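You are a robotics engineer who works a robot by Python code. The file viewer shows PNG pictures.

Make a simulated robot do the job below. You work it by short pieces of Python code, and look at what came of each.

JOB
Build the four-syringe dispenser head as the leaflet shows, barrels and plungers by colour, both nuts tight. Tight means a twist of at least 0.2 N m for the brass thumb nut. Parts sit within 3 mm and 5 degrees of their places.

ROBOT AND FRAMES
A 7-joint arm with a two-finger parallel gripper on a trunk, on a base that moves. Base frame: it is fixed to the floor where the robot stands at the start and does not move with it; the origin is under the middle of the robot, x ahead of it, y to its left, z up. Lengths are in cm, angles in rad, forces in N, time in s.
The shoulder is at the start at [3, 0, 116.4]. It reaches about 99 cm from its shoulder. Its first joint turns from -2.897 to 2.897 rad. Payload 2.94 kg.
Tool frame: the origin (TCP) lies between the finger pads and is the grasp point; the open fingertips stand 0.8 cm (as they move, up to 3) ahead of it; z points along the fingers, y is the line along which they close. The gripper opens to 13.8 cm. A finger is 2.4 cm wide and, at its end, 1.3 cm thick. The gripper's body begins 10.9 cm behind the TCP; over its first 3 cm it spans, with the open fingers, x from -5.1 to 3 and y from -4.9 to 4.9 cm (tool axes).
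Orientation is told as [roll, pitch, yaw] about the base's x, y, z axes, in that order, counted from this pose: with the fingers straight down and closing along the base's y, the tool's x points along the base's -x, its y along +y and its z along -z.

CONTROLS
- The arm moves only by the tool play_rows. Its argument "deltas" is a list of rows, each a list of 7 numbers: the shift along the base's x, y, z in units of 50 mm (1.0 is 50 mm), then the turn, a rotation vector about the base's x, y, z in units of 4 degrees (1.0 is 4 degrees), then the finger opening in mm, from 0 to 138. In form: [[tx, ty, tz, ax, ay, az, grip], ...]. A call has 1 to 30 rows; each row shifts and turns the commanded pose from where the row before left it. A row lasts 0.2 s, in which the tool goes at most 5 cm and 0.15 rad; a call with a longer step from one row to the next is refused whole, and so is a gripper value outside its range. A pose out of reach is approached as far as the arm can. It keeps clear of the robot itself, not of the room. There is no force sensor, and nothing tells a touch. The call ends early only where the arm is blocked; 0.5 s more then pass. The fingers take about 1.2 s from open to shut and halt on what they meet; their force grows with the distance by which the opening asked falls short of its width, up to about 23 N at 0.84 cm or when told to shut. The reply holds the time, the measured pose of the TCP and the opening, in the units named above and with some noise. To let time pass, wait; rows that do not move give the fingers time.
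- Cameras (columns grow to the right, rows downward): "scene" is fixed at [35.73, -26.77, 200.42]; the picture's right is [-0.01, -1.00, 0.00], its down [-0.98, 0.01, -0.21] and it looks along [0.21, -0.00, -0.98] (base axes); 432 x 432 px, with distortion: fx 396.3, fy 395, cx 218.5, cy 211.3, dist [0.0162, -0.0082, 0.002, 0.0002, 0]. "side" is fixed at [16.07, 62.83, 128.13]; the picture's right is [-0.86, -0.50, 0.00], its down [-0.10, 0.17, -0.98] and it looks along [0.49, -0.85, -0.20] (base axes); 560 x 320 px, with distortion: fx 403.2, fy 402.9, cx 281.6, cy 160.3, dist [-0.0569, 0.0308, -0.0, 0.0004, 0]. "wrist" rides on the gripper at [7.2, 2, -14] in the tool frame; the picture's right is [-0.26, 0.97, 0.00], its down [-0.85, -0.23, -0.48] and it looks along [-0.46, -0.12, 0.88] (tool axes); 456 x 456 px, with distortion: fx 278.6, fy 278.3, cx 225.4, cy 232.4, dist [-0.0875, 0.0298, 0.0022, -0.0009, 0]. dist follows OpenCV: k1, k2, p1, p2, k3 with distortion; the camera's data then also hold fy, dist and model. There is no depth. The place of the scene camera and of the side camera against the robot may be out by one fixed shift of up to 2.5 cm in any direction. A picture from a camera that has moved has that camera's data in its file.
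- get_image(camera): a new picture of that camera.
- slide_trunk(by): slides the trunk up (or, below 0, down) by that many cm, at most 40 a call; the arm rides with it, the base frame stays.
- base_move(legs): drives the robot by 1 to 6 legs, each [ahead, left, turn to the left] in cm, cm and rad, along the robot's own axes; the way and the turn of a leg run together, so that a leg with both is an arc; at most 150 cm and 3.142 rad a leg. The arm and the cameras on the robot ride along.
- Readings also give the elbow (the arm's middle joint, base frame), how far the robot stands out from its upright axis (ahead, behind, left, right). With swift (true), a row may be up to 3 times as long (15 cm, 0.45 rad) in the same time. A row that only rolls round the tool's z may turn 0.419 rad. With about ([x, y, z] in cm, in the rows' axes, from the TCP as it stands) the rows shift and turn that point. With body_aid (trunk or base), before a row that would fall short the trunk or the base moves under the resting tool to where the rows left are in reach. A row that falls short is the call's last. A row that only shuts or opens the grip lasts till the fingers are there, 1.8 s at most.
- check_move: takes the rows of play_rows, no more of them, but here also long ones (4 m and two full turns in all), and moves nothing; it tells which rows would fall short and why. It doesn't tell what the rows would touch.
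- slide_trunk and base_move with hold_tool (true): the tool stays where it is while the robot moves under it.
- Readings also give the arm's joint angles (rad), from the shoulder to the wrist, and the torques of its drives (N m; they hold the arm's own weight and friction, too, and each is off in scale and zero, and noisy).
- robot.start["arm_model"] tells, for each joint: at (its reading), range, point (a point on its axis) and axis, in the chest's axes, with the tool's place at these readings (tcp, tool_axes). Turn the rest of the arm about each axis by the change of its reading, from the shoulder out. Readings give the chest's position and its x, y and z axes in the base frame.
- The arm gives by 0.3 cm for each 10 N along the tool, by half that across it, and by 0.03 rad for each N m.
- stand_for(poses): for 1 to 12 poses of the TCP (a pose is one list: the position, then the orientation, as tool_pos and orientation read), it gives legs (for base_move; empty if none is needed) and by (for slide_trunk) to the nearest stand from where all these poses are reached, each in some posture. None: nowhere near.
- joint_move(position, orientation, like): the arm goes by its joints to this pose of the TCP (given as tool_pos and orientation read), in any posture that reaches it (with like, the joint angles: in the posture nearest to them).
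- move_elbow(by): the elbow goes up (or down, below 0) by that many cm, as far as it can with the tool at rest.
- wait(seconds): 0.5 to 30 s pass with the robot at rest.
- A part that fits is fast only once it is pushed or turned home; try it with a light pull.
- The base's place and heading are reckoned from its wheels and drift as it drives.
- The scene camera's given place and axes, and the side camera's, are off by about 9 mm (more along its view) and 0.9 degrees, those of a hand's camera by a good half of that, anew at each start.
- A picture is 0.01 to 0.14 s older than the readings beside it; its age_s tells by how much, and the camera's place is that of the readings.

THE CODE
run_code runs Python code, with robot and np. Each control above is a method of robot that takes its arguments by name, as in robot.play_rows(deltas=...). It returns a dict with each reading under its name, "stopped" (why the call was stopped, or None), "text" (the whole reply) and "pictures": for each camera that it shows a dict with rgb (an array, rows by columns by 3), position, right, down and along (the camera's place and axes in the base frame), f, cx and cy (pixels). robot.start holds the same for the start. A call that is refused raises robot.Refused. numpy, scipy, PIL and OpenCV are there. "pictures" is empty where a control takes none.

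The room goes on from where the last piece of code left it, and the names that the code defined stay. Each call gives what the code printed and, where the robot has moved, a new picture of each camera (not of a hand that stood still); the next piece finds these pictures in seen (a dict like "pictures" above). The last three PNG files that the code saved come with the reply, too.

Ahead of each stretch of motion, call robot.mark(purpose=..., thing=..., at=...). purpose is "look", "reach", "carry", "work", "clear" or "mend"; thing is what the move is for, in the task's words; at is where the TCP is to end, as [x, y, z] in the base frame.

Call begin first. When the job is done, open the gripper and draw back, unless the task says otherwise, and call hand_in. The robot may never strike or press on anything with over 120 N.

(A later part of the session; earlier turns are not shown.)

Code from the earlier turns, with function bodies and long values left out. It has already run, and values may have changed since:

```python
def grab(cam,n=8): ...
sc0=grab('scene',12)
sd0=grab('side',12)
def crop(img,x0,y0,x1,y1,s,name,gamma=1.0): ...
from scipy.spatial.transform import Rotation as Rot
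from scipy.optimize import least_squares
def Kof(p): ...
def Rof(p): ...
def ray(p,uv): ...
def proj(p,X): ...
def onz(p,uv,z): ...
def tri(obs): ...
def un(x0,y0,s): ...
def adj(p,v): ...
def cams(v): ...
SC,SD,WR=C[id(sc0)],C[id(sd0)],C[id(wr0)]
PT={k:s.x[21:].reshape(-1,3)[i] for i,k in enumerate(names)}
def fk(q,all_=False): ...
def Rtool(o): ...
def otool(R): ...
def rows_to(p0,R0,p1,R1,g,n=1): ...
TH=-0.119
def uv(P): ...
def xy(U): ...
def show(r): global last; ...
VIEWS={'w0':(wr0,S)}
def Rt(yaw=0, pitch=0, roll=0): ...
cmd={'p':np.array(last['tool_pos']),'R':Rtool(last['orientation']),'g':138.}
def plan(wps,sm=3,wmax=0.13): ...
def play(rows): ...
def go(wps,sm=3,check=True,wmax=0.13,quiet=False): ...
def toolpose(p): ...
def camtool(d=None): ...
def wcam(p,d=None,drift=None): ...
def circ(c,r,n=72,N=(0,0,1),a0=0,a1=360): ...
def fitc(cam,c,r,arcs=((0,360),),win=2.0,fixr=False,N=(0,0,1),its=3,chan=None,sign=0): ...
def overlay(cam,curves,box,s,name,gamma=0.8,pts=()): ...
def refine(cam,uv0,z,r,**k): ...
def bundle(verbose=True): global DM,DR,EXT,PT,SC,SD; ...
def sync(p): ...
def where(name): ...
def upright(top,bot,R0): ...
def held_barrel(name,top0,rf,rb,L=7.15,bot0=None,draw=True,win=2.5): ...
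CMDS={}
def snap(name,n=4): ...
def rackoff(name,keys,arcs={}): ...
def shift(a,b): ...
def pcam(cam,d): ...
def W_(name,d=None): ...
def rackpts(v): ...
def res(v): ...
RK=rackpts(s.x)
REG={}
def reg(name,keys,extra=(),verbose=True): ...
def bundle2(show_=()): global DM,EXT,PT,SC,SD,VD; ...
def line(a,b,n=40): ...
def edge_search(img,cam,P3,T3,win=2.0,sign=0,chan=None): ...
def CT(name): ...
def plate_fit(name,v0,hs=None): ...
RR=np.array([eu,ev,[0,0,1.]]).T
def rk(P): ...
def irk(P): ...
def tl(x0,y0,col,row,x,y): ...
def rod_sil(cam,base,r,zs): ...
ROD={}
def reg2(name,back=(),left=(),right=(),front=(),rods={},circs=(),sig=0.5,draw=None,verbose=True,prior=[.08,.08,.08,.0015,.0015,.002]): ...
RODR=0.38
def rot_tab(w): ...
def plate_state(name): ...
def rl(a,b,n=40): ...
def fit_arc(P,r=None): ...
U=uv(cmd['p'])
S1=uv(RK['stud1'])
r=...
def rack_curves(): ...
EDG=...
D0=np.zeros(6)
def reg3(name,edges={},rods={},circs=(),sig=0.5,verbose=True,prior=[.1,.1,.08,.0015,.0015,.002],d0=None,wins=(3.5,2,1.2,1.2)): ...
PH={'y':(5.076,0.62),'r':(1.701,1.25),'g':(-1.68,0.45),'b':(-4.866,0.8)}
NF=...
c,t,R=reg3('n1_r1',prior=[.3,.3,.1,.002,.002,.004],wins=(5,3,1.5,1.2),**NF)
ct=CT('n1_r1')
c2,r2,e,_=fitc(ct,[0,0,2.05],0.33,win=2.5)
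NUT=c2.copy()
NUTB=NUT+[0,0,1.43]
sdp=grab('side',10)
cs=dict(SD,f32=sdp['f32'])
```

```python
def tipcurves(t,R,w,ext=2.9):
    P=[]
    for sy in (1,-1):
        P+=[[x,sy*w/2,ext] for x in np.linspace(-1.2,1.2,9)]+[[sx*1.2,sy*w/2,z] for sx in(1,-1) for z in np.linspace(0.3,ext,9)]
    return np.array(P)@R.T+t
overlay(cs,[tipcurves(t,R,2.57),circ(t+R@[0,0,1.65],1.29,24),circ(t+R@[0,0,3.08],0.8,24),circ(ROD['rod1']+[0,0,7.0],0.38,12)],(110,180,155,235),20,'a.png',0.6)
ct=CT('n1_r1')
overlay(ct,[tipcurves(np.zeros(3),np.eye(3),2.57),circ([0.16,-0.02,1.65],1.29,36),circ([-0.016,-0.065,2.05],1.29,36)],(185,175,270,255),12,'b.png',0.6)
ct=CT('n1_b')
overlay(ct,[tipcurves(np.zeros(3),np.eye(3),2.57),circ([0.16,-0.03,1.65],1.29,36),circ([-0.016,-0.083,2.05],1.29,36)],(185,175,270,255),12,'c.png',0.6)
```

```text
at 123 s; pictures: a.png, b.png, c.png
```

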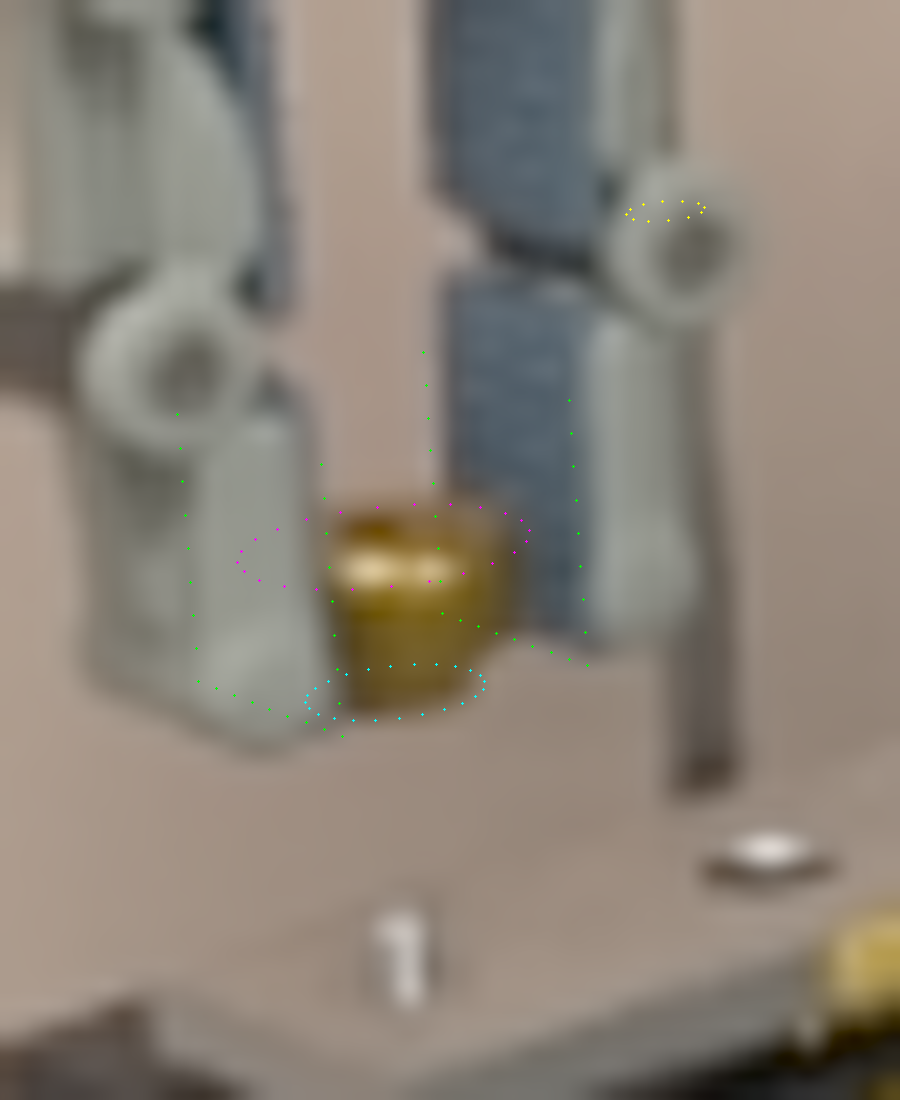

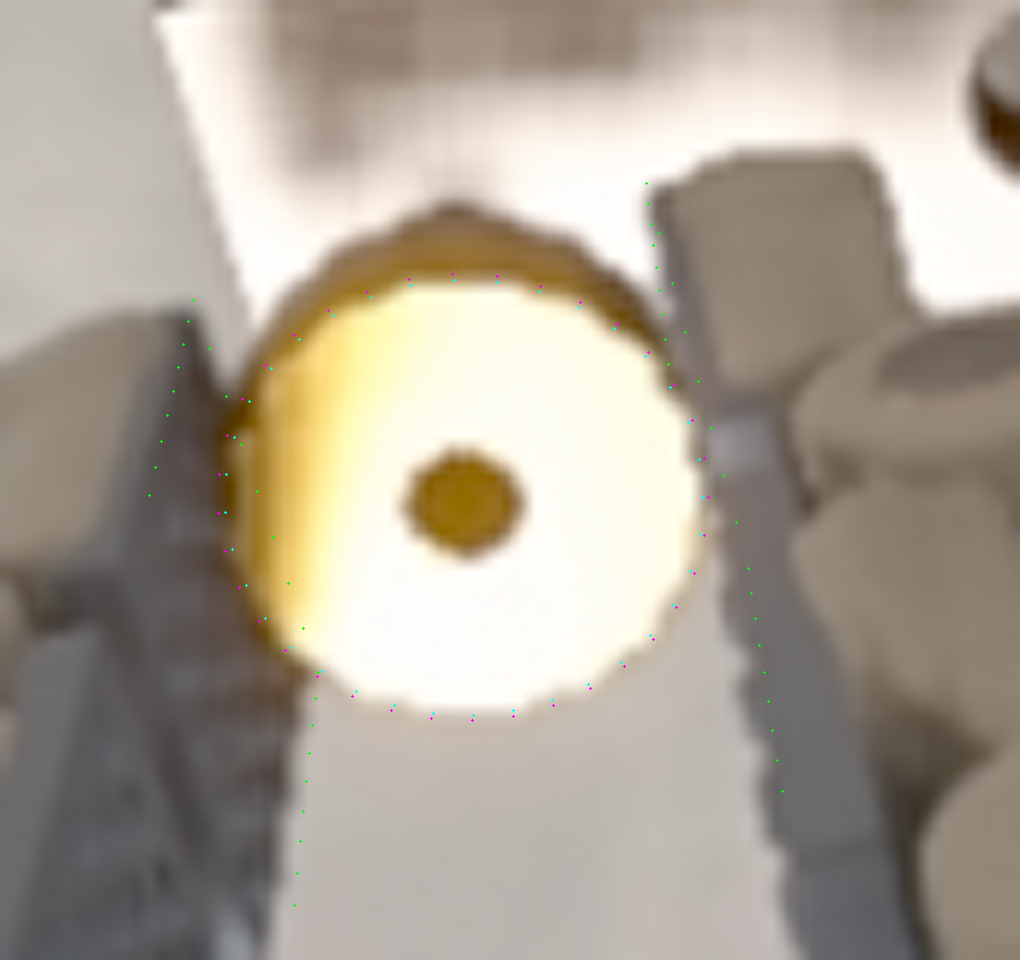

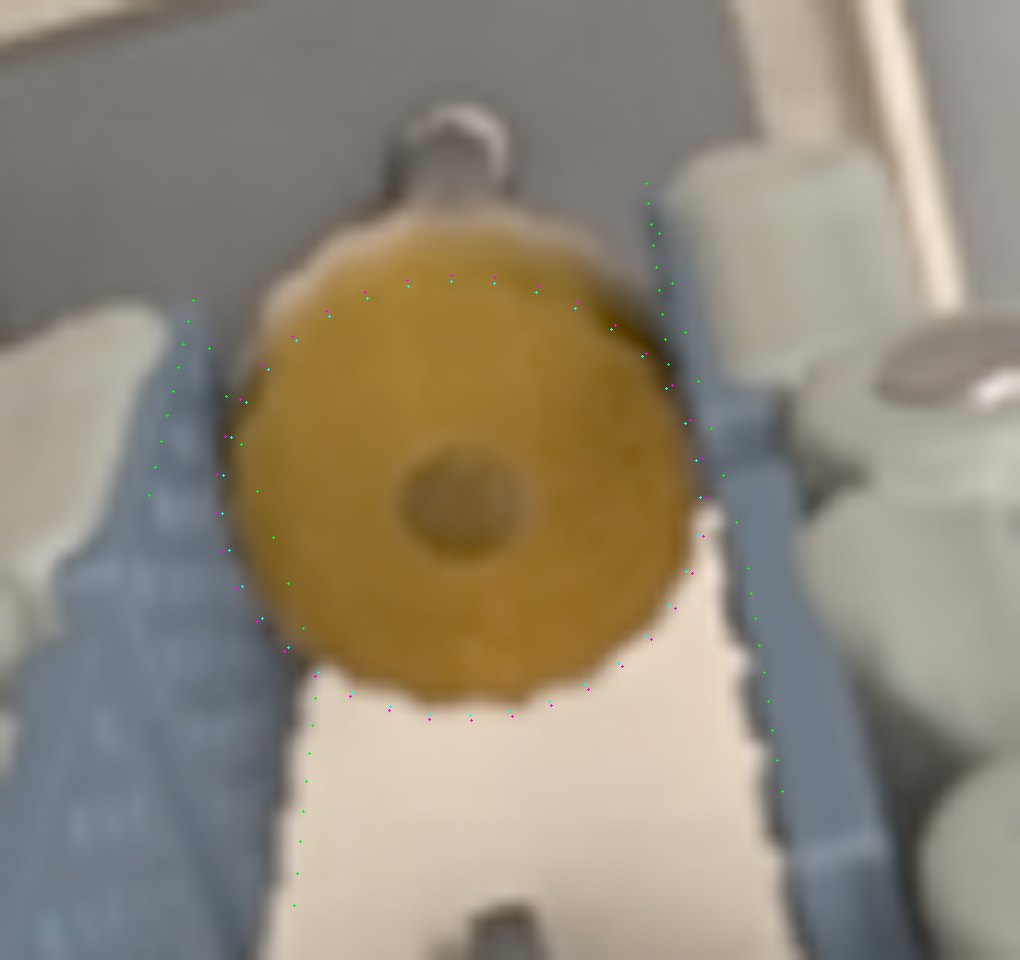

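```python
for vn,box,nm in (('n1_pre',(60,170,456,400),'a.png'),('n1_b',(10,120,300,330),'b.png')):
    c=W_(vn); cur=[circ(PT[k],r_,30) for k,r_ in (('pl_yellow',0.95),('pl_red',1.25),('pl_green',0.95),('pl_blue',0.95),('h1',0.75),('pp_h1',0.48),('pp_h2',0.48))]
    overlay(c,cur,box,3 if vn=='n1_pre' else 4,nm,0.7)
for vn in ('y_pre','cp_at','n1_pre','n1_at','n1_r1','b_r1','r_at'):
    rr=VIEWS[vn][1]; p,R_=fk(np.array(rr['joint angles'])); p=np.array(rr['chest axes']).T@p+rr['chest position']
    print(vn,'fk-read',uv(p-toolpose(VIEWS[vn][0])[0]),Rot.from_matrix(np.array(rr['chest axes']).T@R_@toolpose(VIEWS[vn][0])[1].T).as_rotvec())
```

```text
y_pre fk-read [-0.072  0.146 -0.094] [ 0.001 -0.001  0.   ]
cp_at fk-read [ 0.213  0.019 -0.023] [-0.003 -0.001  0.001]
n1_pre fk-read [-0.287  0.037 -0.234] [0.001 0.004 0.001]
n1_at fk-read [-0.122  0.004 -0.185] [-0.001  0.001 -0.001]
n1_r1 fk-read [-0.11   0.117 -0.039] [ 0.002 -0.002 -0.   ]
b_r1 fk-read [-0.108 -0.119 -0.097] [-0.001  0.002 -0.002]
r_at fk-read [ 0.058  0.1   -0.113] [-0.  0. -0.]
at 123 s; pictures: a.png, b.png
```

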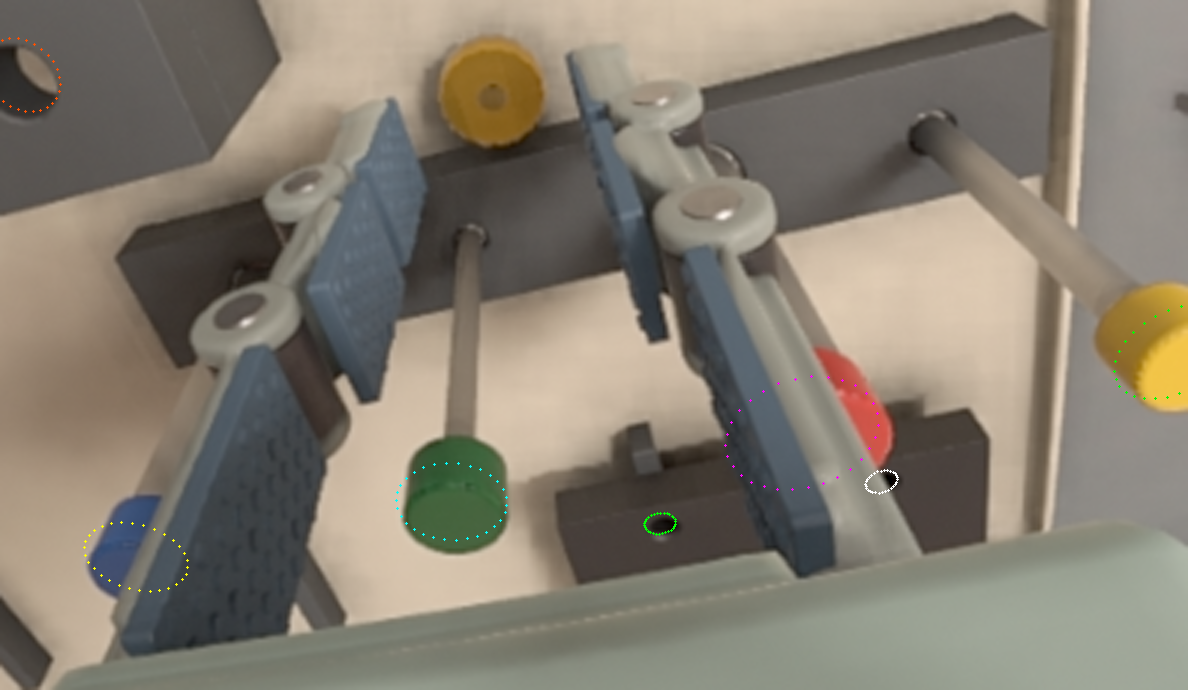

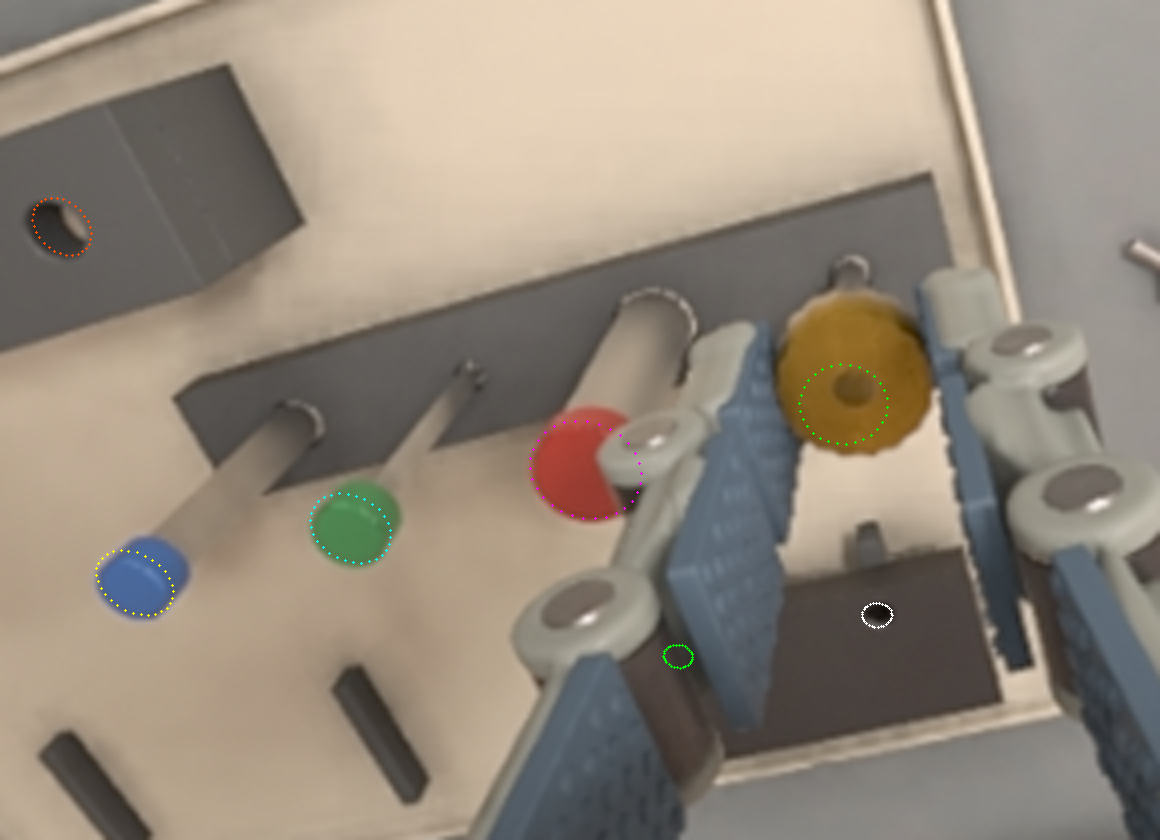

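```python
D0=np.r_[xy([0.0,-0.07,0]),0,0,-0.002]
NUT=np.array([0.13,-0.025,1.72]); NUTB=NUT+[0,0,1.4]
U=uv(cmd['p']); Rn=rot_tab([0,-0.005,0])@cmd['R']
r=go([(U+[-0.13,0.11,-1.7],Rn,None,0.6)],sm=2)
def nut_state(name,s_,feat):
    c,t,R=reg3(name,**feat); e=irk(t+R@NUTB)-[0,s_,2.1]; print('nut bottom vs stud tip',e)
    sdp=grab('side',8); cs=dict(SD,f32=sdp['f32']); u_=proj(cs,rk([0,s_,2.5]))[0].astype(int)
    overlay(cs,[tipcurves(t,R,2.57),circ(t+R@NUT,1.28,24),circ(t+R@NUTB,0.75,24),circ(rk([0,s_,2.1]),0.28,12)],(u_[0]-22,u_[1]-22,u_[0]+22,u_[1]+16),22,'b.png',0.6)
    overlay(c,[LASTP,circ(t+R@NUT,0.33,16)],(120,70,456,280),3.4,'a.png',0.7)
    return e
snap('n1_r2',5); e=nut_state('n1_r2',9.137,NF)
```

```text
t 123.8 uvz [ 75.301  24.191 103.68 ] ori [0.0, 0.004, 3.014] w 2.57 stopped None
  q [0.105, 1.134, 0.824, 0.908, -0.754, 1.339, -2.485] 
  tau [0.15, -22.76, 4.74, -5.74, 0.03, -0.08, 0.04] chest [9.64, 0.81, 123.14] base [9.72, 0.8, -0.005]
  rows 4 meas-cmd [-0.036 -0.129  0.18 ] [ 0.     0.001 -0.009]
n1_r2 reg [ 0.029 -0.273 -0.112] [-0.    -0.    -0.002] true [ 75.372  24.109 103.602] true-cmd [ 0.036 -0.211  0.102] rpy [-0.001  0.004  3.132]
    {'rod2': (30, 0.05, 0.4), 'pl': (5, -0.88, 0.88), 'rod1': (28, -0.25, 0.4), 'pf': (48, 0.0, 0.1), 'left': (8, 0.26, 0.26), 'pb': (16, -0.06, 0.11)}
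nut bottom vs stud tip [ 0.049 -0.075  0.449]
at 124 s; pictures: scene, wrist, side, b.png, a.png
```

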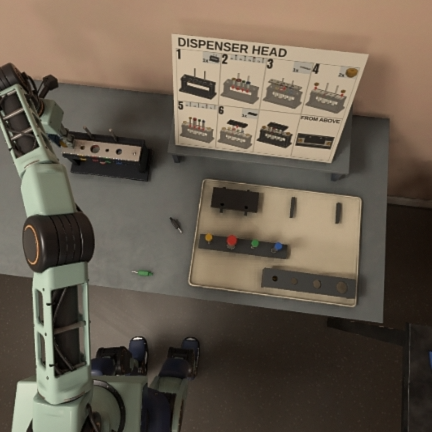

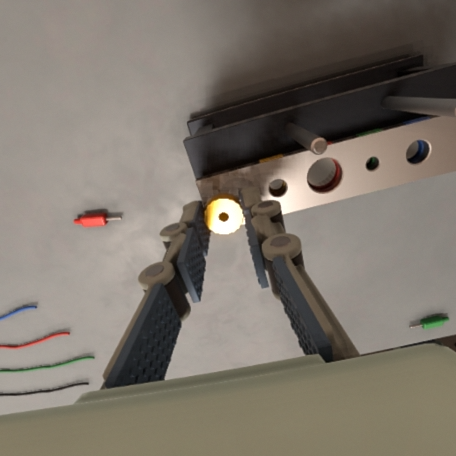

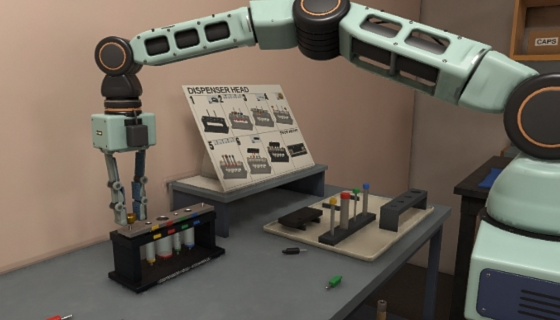

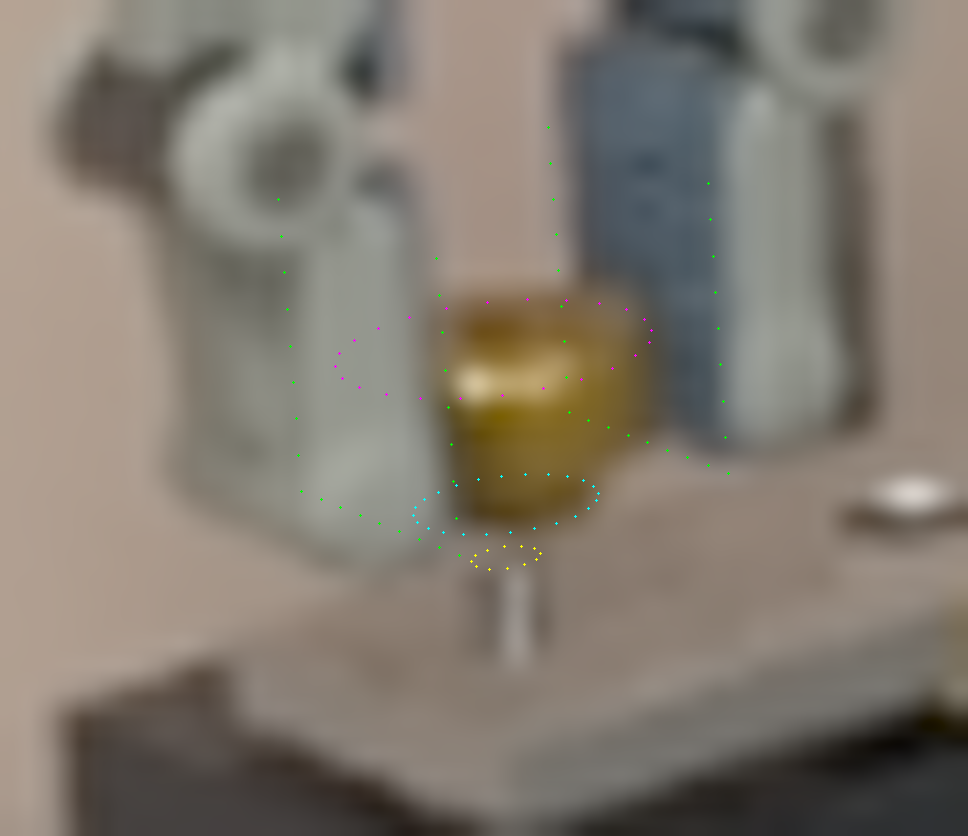

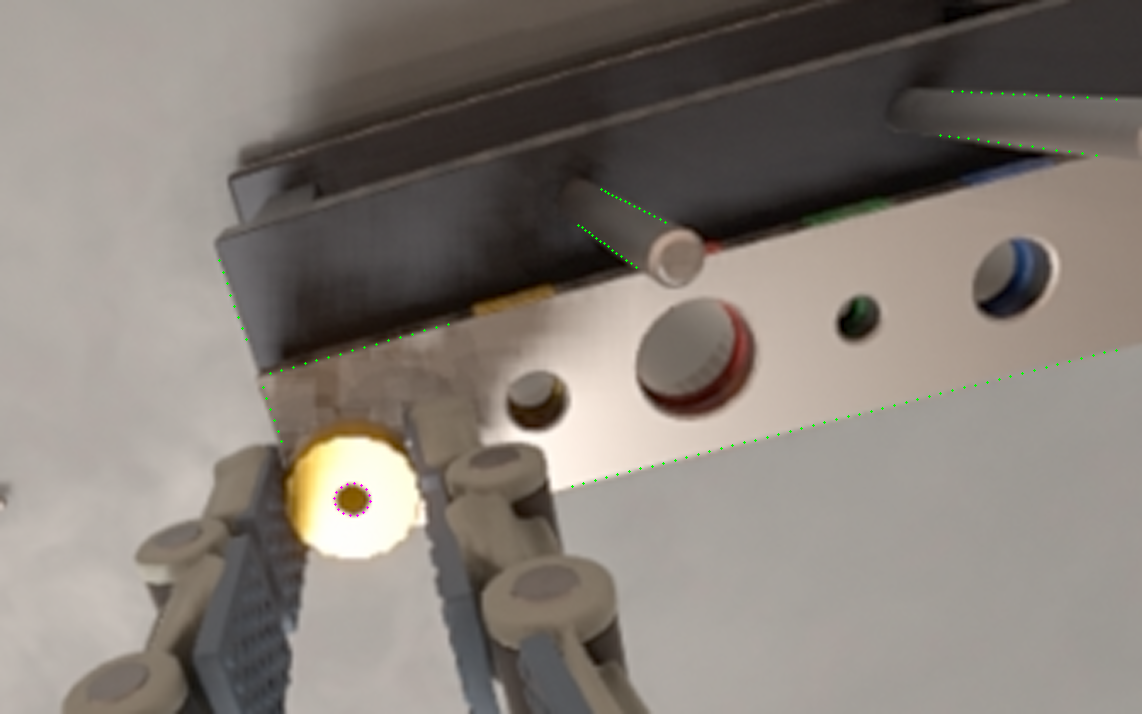

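```python
def jac(q):
    p,R_,ps=fk(q,True); J=np.zeros((6,7))
    for i in range(7):
        q2=q.copy(); q2[i]+=1e-5; p2,R2=fk(q2); J[:3,i]=(p2-p)/1e-5/100; J[3:,i]=Rot.from_matrix(R2@R_.T).as_rotvec()/1e-5
    return J
def wrench(r,r0):
    """force the hand exerts (table frame), from the change of the joint torques"""
    J=jac(np.array(r['joint angles'])); dt=np.array(r['joint torques'])-r0['joint torques']; sg=np.array([.3,.5,.3,.35,.07,.08,.03])
    A_=np.vstack([J.T/sg[:,None],np.diag([1/30,1/30,1/30,1/.1,1/.1,1/.5])]); w=np.linalg.lstsq(A_,np.r_[dt/sg,np.zeros(6)],rcond=None)[0]
    return uv(w[:3]).round(1),uv(w[3:]).round(3)
r0=last; U=uv(cmd['p'])
robot.mark(purpose='work',thing='brass thumb nut',at=xy(U+[0,0,-0.75]).tolist())
r=go([(U+[-0.05,0.08,-0.2],None,None,0.2),(U+[-0.05,0.08,-0.75],None,None,0.2)],sm=2); print(wrench(r,r0))
snap('n1_r3',5); e=nut_state('n1_r3',9.137,NF)
print('nut shift',shift(VIEWS['n1_r2'][0]['f32'][206:227,213:234],VIEWS['n1_r3'][0]['f32'][206:227,213:234]))
```

```text
t 125.6 uvz [ 75.066  24.304 102.8  ] ori [-0.001, 0.005, 3.018] w 2.57 stopped None
  q [0.106, 1.14, 0.82, 0.923, -0.756, 1.321, -2.478] 
  tau [0.35, -22.74, 4.94, -5.51, 0.06, 0.42, -0.01] chest [9.66, 0.82, 123.13] base [9.72, 0.8, -0.005]
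  rows 6 meas-cmd [-0.221 -0.096  0.05 ] [ 0.001 -0.    -0.005]
(array([-1.6, -0.9,  0.9]), array([-0.008, -0.001,  0.051]))
n1_r3 reg [-0.037 -0.247 -0.097] [-0.    -0.    -0.004] true [ 75.29   24.205 102.847] true-cmd [ 0.004 -0.195  0.097] rpy [-0.     0.004  3.132]
    {'rod2': (25, 0.29, 0.51), 'pl': (6, -0.83, 0.83), 'rod1': (28, -0.24, 0.41), 'pf': (46, -0.0, 0.2), 'left': (8, 0.32, 0.32), 'pb': (16, -0.1, 0.1)}
nut bottom vs stud tip [-0.033  0.02  -0.306]
nut shift (array([-0.12, -0.2 ], dtype=float32), 0.984)
at 126 s; pictures: scene, wrist, side, b.png, a.png
```

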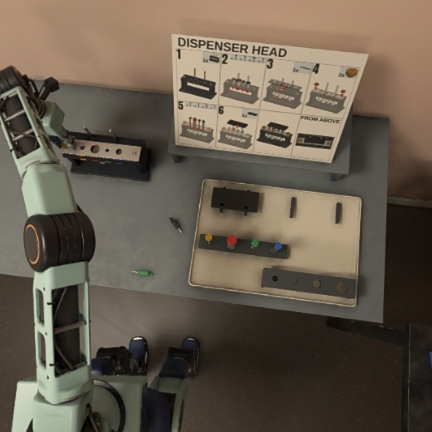

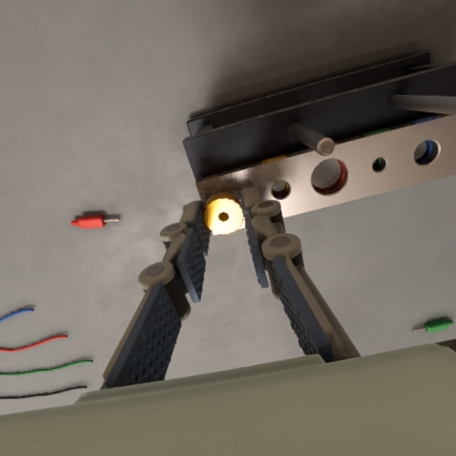

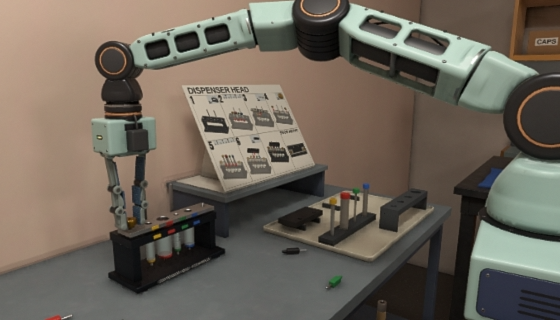

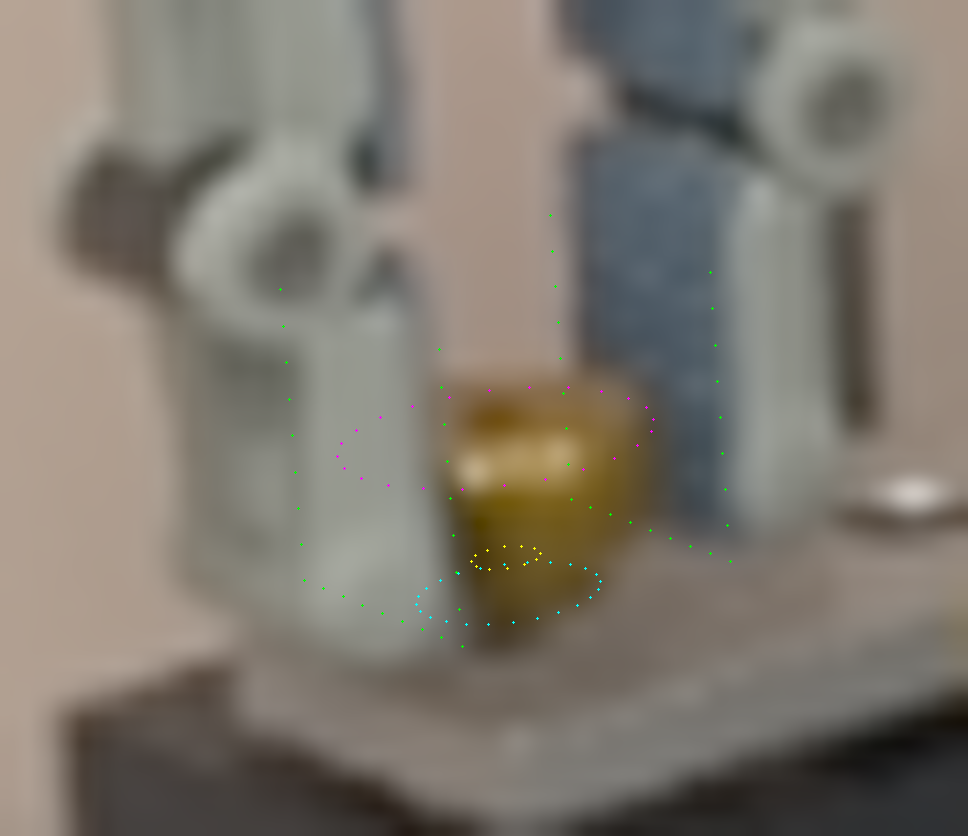

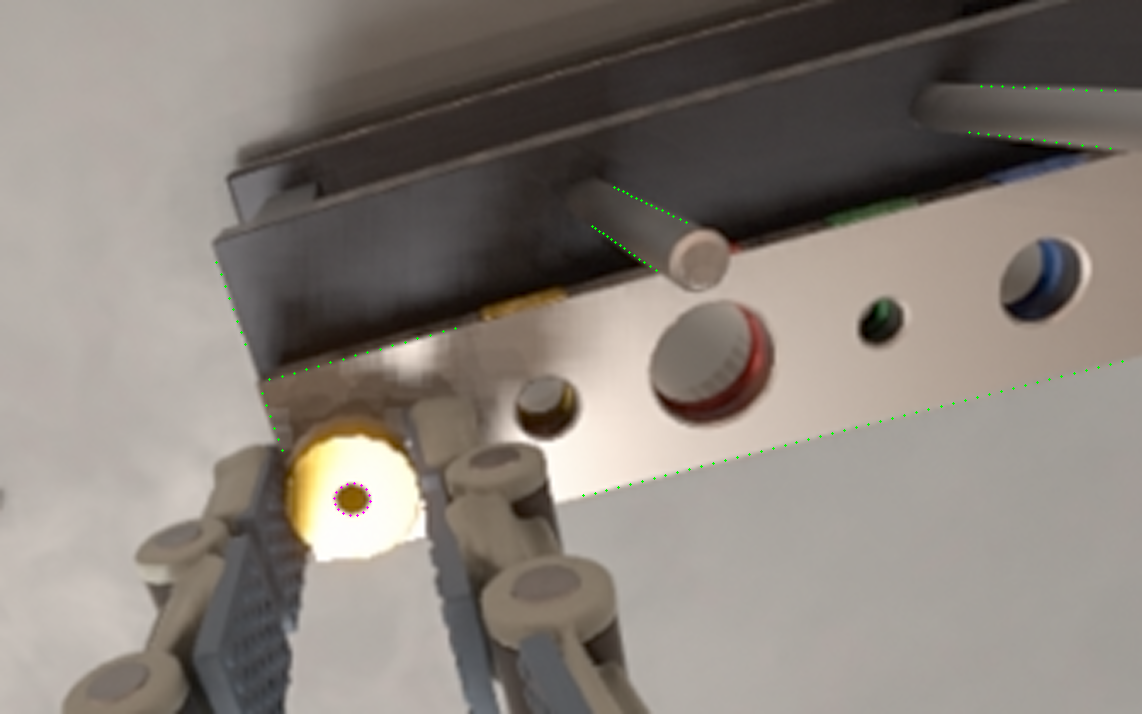

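```python
U=uv(cmd['p'])
r=go([(U+[0.04,0.01,-0.25],None,None,0.13)],sm=1); print(wrench(r,r0))
snap('n1_r4',5); e=nut_state('n1_r4',9.137,NF)
print('nut shift',shift(VIEWS['n1_r2'][0]['f32'][206:227,213:234],VIEWS['n1_r4'][0]['f32'][206:227,213:234]))
```

```text
t 126.1 uvz [ 75.066  24.304 102.8  ] ori [-0.004, 0.007, 3.016] w 2.57 stopped None
  q [0.108, 1.138, 0.82, 0.927, -0.756, 1.318, -2.477] 
  tau [-0.19, -20.2, 4.25, -4.43, 0.24, 0.6, 0.02] chest [9.65, 0.81, 123.14] base [9.73, 0.8, -0.005]
  rows 2 meas-cmd [-0.261 -0.106  0.3  ] [ 0.004 -0.002 -0.007]
(array([-2.5, -0.6, -2.8]), array([-0.038, -0.003,  0.022]))
n1_r4 reg [ 0.07  -0.056 -0.091] [-0.    -0.    -0.003] true [ 75.283  24.202 102.836] true-cmd [-0.043 -0.208  0.336] rpy [0.    0.005 3.132]
    {'rod2': (25, 0.31, 0.49), 'pl': (6, -0.71, 0.71), 'rod1': (29, -0.28, 0.42), 'pf': (46, 0.0, 0.19), 'left': (8, 0.34, 0.34), 'pb': (16, -0.15, 0.15)}
nut bottom vs stud tip [-0.037  0.016 -0.316]
nut shift (array([-0.1, -0.2], dtype=float32), 0.98)
at 126 s; pictures: scene, wrist, side, b.png, a.png
```

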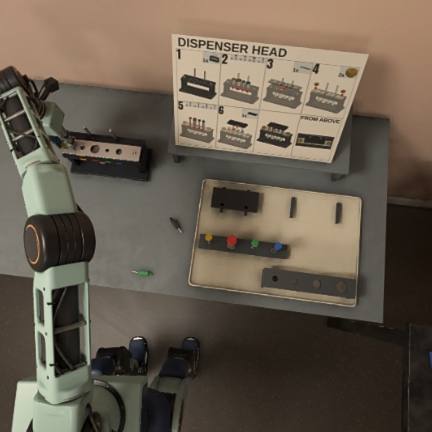

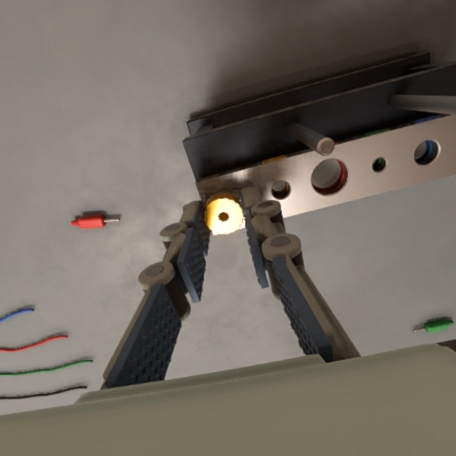

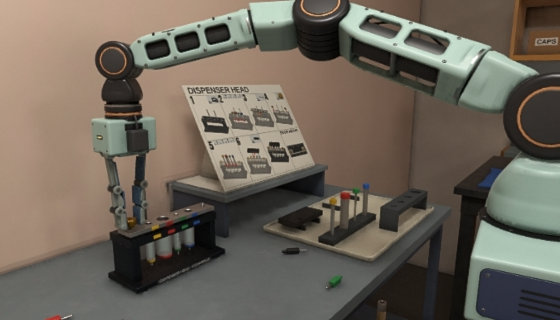

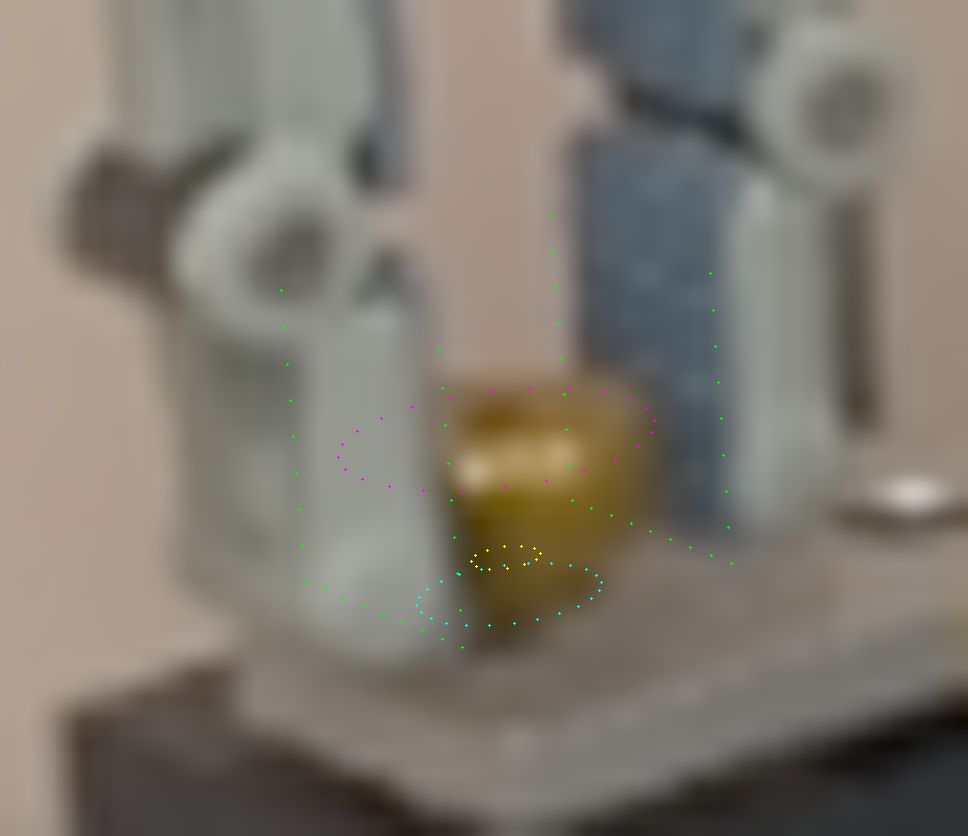

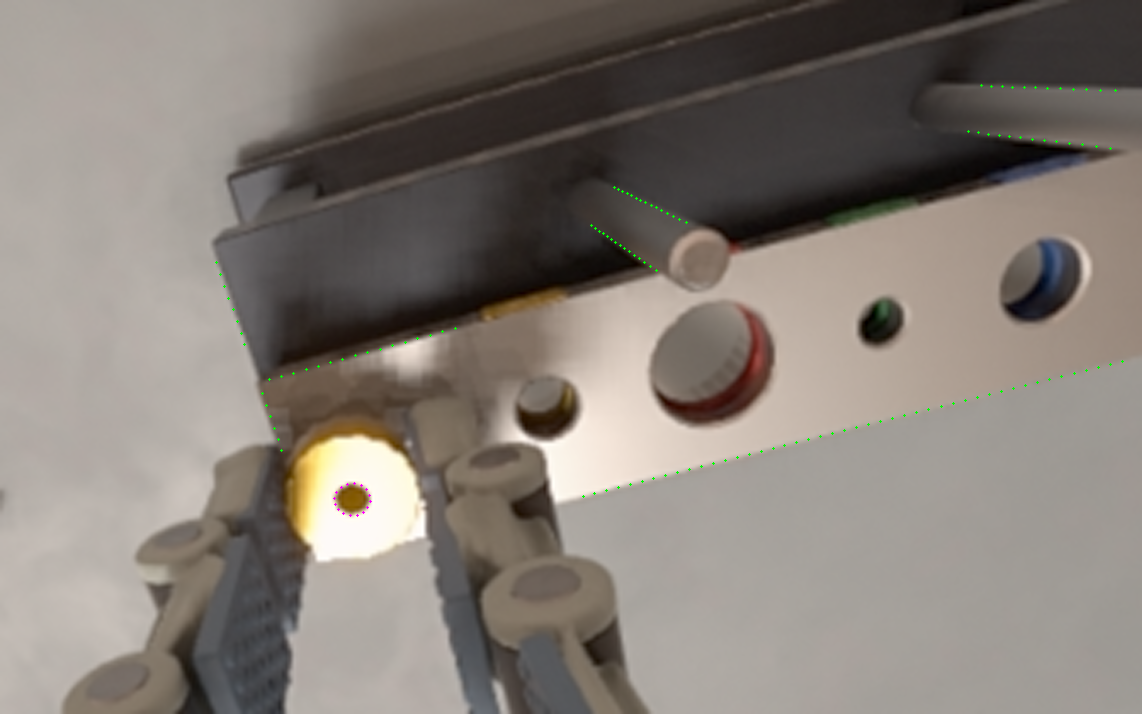

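```python
def turn_about(ang,off,dz=0,dxy=(0,0),step=0.145):
    n=int(np.ceil(abs(ang)/step))+1; wts=np.ones(n); wts[0]=wts[-1]=0.5; wts/=wts.sum()
    p,R=cmd['p'],cmd['R']; Pn=p+R@off; rows=[]
    for w_ in wts:
        Rd=Rot.from_rotvec([0,0,ang*w_]); R1=Rd.as_matrix()@R; Pn=Pn+xy([dxy[0]*w_,dxy[1]*w_,dz*w_]); p1=Pn-R1@off
        rows.append([*((p1-p)/5).tolist(),0,0,float(ang*w_/np.radians(4)),float(cmd['g'])]); p,R=p1,R1
    c=robot.check_move(deltas=rows[:30])
    if 'every row is in reach' not in c['text']: print('NOT MOVED',c['text']); return
    r=play(rows); cmd.update(p=p,R=R); show(r)
    print('  meas-cmd',uv(np.array(r['tool_pos'])-p),Rot.from_matrix(Rtool(r['orientation'])@R.T).as_rotvec()); return r
robot.mark(purpose='work',thing='brass thumb nut',at=cmd['p'].tolist())
r=turn_about(-np.pi+0.1,NUT,dz=-0.03,dxy=(0.03,0))
snap('n1_t1',5); where('n1_t1'); c=W_('n1_t1')
overlay(pcam(c,np.r_[xy([0,-0.15,-0.1]),0,0,-0.002]),rack_curves(),(0,120,330,330),3.5,'a.png',0.7)
sdp=grab('side',8); crop(sdp,108,203,152,241,22,'b.png',0.6)
```

```text
t 130.8 uvz [ 75.505  24.417 102.64 ] ori [0.002, 0.011, -0.02] w 2.54 stopped None
  q [-0.079, 1.066, 0.344, 0.859, -0.309, 1.267, 0.368] 
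  tau [-0.4, -20.35, 1.15, -5.63, 0.23, 0.92, 0.02] chest [9.63, 0.68, 123.01] base [9.72, 0.8, -0.005]
  meas-cmd [-0.125 -0.057  0.17 ] [ 0.002  0.006 -0.001]
n1_t1 tool [ 75.493  24.372 102.781] rpy(table) [0.003 0.01  0.098] cmd [ 75.63   24.474 102.47 ]
at 131 s; pictures: scene, wrist, side, a.png, b.png
```

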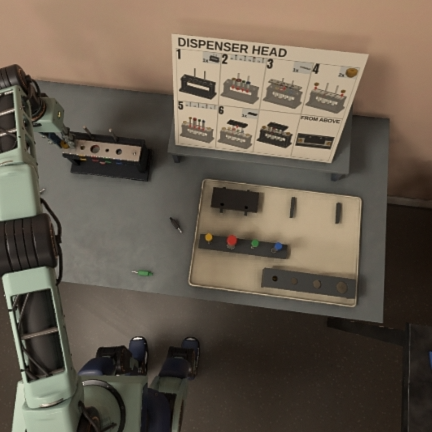

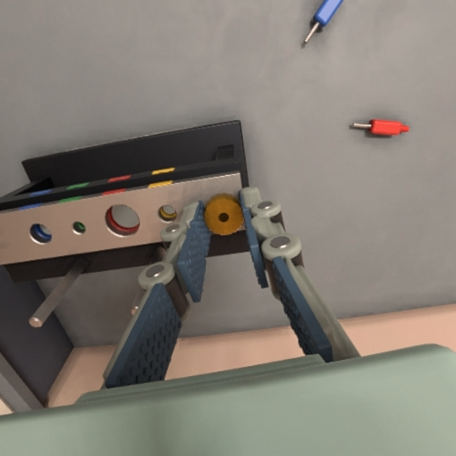

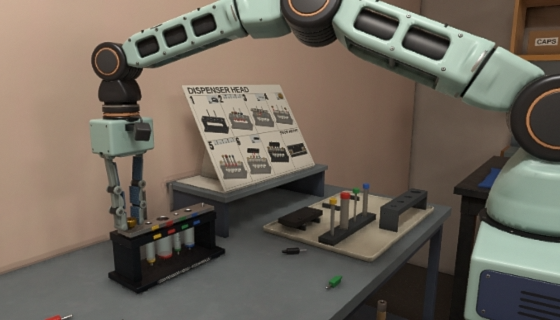

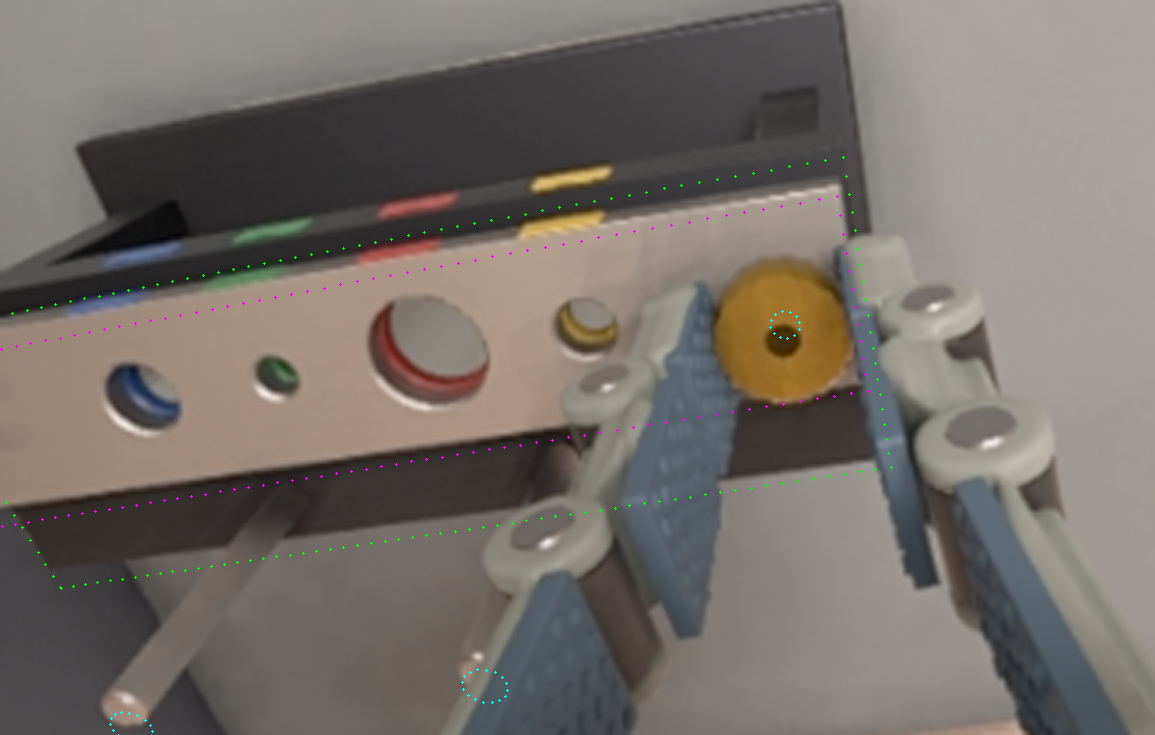

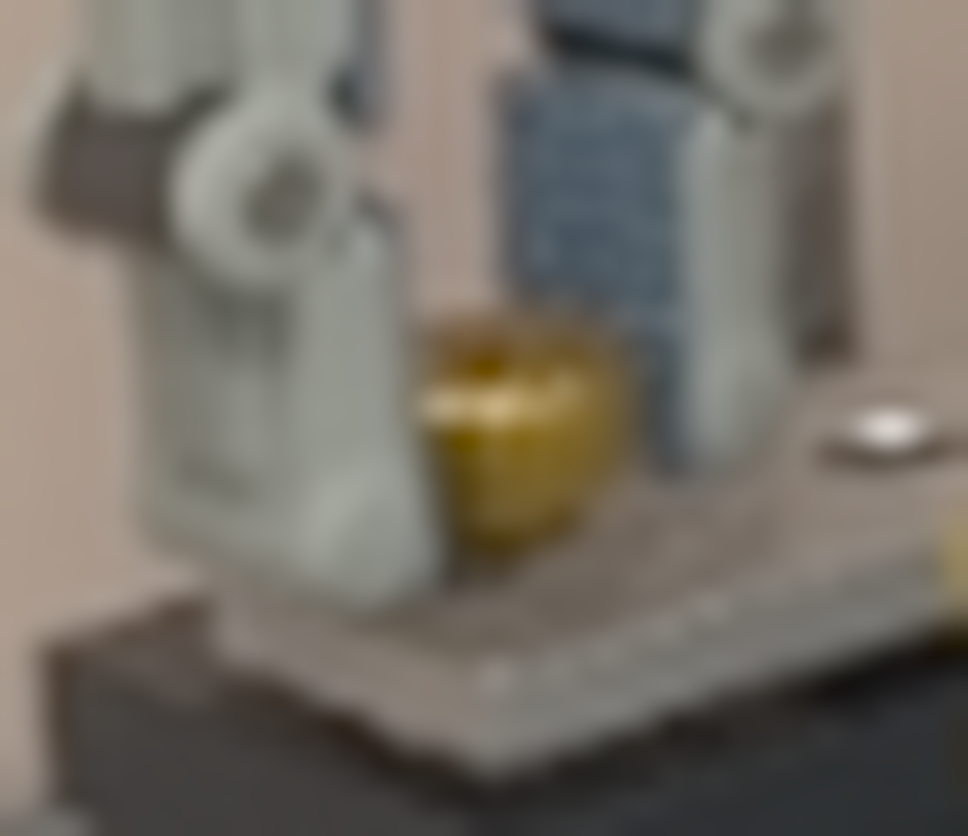

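```python
def rack_moved():
    sp=grab('side',6); sc=grab('scene',6)
    print('side base L',shift(sd0['f32'][262:296,104:150],sp['f32'][262:296,104:150]),'base R',shift(sd0['f32'][240:265,212:232],sp['f32'][240:265,212:232]),
          'scene R',shift(sc0['f32'][168:188,120:156],sc['f32'][168:188,120:156]))
rack_moved()
NF0=dict(edges={'pb':[(-10,3.5)],'pf':[(5.5,10.3)],'pl':[(-2,-1)],'back':[(-8,0),(8,10.2)],'right':[(2.5,4.6)]},rods={'rod2':(2.5,6.0)},circs=[('r',rk([0,1.701,1.3]),1.3,((100,260),))])
c,t,R=reg3('n1_t1',d0=np.r_[xy([0.28,-0.15,-0.1]),0,0,-0.002],prior=[.3,.3,.15,.004,.004,.004],**NF0)
print('nut bottom vs stud tip',irk(t+R@NUTB)-[0,9.137,2.1])
ct=CT('n1_t1'); print(fitc(ct,NUT,0.33,win=2.5)[:3])
overlay(c,[LASTP]+rack_curves()[2:],(0,120,330,330),3.5,'a.png',0.7)
```

```text
side base L (array([ 0.02, -0.06], dtype=float32), 0.998) base R (array([-0.04, -0.27], dtype=float32), 0.975) scene R (array([ 0.2 , -0.09], dtype=float32), 0.991)
n1_t1 reg [ 0.235 -0.188 -0.271] [-0.008 -0.017  0.01 ] true [ 75.729  24.184 102.509] true-cmd [ 0.098 -0.289  0.039] rpy [-0.004 -0.007  0.107]
    {'r': (7, 0.61, 0.61), 'rod2': (24, 0.25, 0.45), 'pl': (4, -0.1, 0.1), 'right': (6, -0.1, 0.15), 'pf': (20, -0.01, 0.11), 'pb': (50, 0.2, 0.2), 'back': (39, -0.19, 0.19)}
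nut bottom vs stud tip [ 0.157 -0.076 -0.645]
(array([ 0.099, -0.028,  1.72 ]), np.float64(0.32418012593722134), 0.09583833934538137)
at 131 s; pictures: a.png
```

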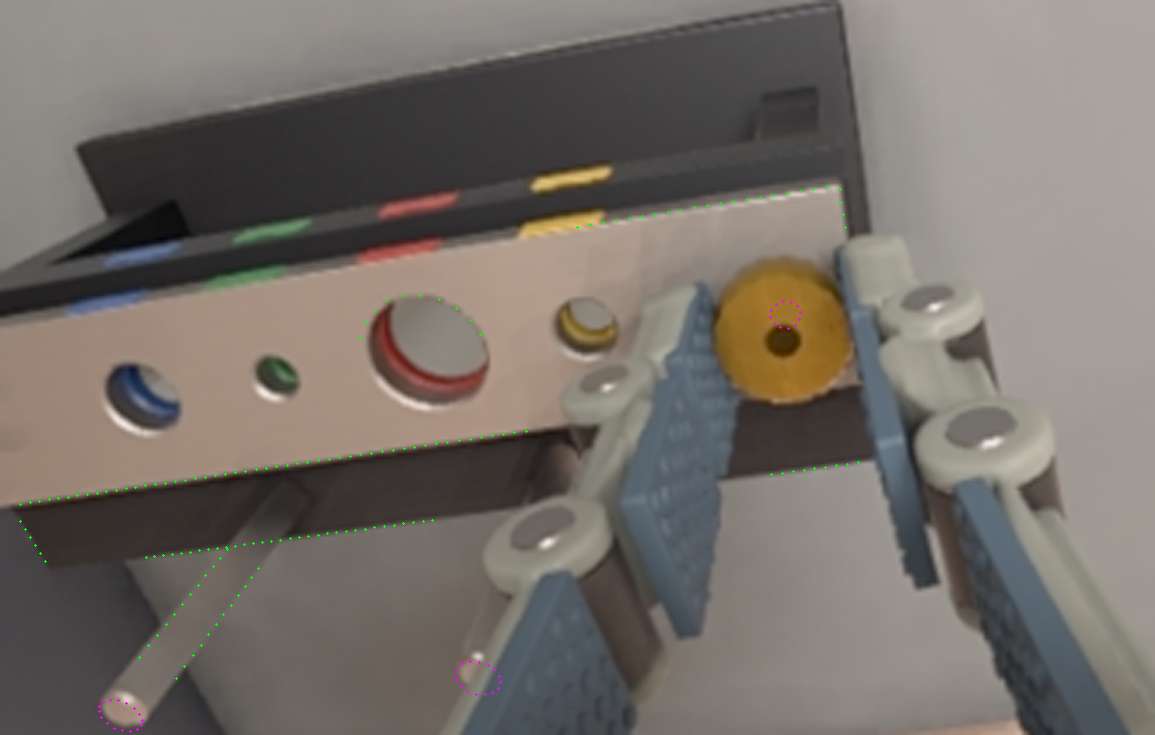

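```python
cs=dict(SD,f32=sdp['f32']); t_,R_=toolpose(VIEWS['n1_t1'][0])
def body(t,R):
    P=[[sx*3,sy*4.9,z] for sx in(1,-1) for sy in (1,-1) for z in np.linspace(-10.9,-17,8)]; return np.array(P)@R.T+t
overlay(cs,[np.vstack([tipcurves(t,R,2.54),circ(t+R@NUT,1.28,24)]),np.vstack([tipcurves(t_+xy([0,-0.15,0]),R_,2.54),circ(t_+xy([0,-0.15,0])+R_@NUT,1.28,24)])],(108,203,152,241),22,'a.png',0.6)
overlay(cs,[body(t,R),body(t_+xy([0,-0.15,0]),R_)],(80,105,160,170),12,'b.png',0.6)
for k in ('n1_r1','n1_r4','n1_t1'): print(k,VIEWS[k][1]['text'].split('\n')[:6])
```

```text
n1_r1 ['time: 122.7', 'tool_pos: [77.69, 15.12, 105.34]', 'orientation: [-0.001, 0.006, 3.015]', 'gripper_width: 2.57', 'joint angles: [0.101, 1.121, 0.833, 0.885, -0.749, 1.37, -2.496]', 'joint torques: [0.57, -23.31, 4.83, -5.94, -0.03, -0.05, 0.01]']
n1_r4 ['time: 126.1', 'tool_pos: [77.42, 15.22, 102.8]', 'orientation: [-0.004, 0.007, 3.016]', 'gripper_width: 2.57', 'joint angles: [0.108, 1.138, 0.82, 0.927, -0.756, 1.318, -2.477]', 'joint torques: [-0.19, -20.2, 4.25, -4.43, 0.24, 0.6, 0.02]']
n1_t1 ['time: 130.8', 'tool_pos: [77.87, 15.28, 102.64]', 'orientation: [0.002, 0.011, -0.02]', 'gripper_width: 2.54', 'joint angles: [-0.079, 1.066, 0.344, 0.859, -0.309, 1.267, 0.368]', 'joint torques: [-0.4, -20.35, 1.15, -5.63, 0.23, 0.92, 0.02]']
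at 131 s; pictures: a.png, b.png
```

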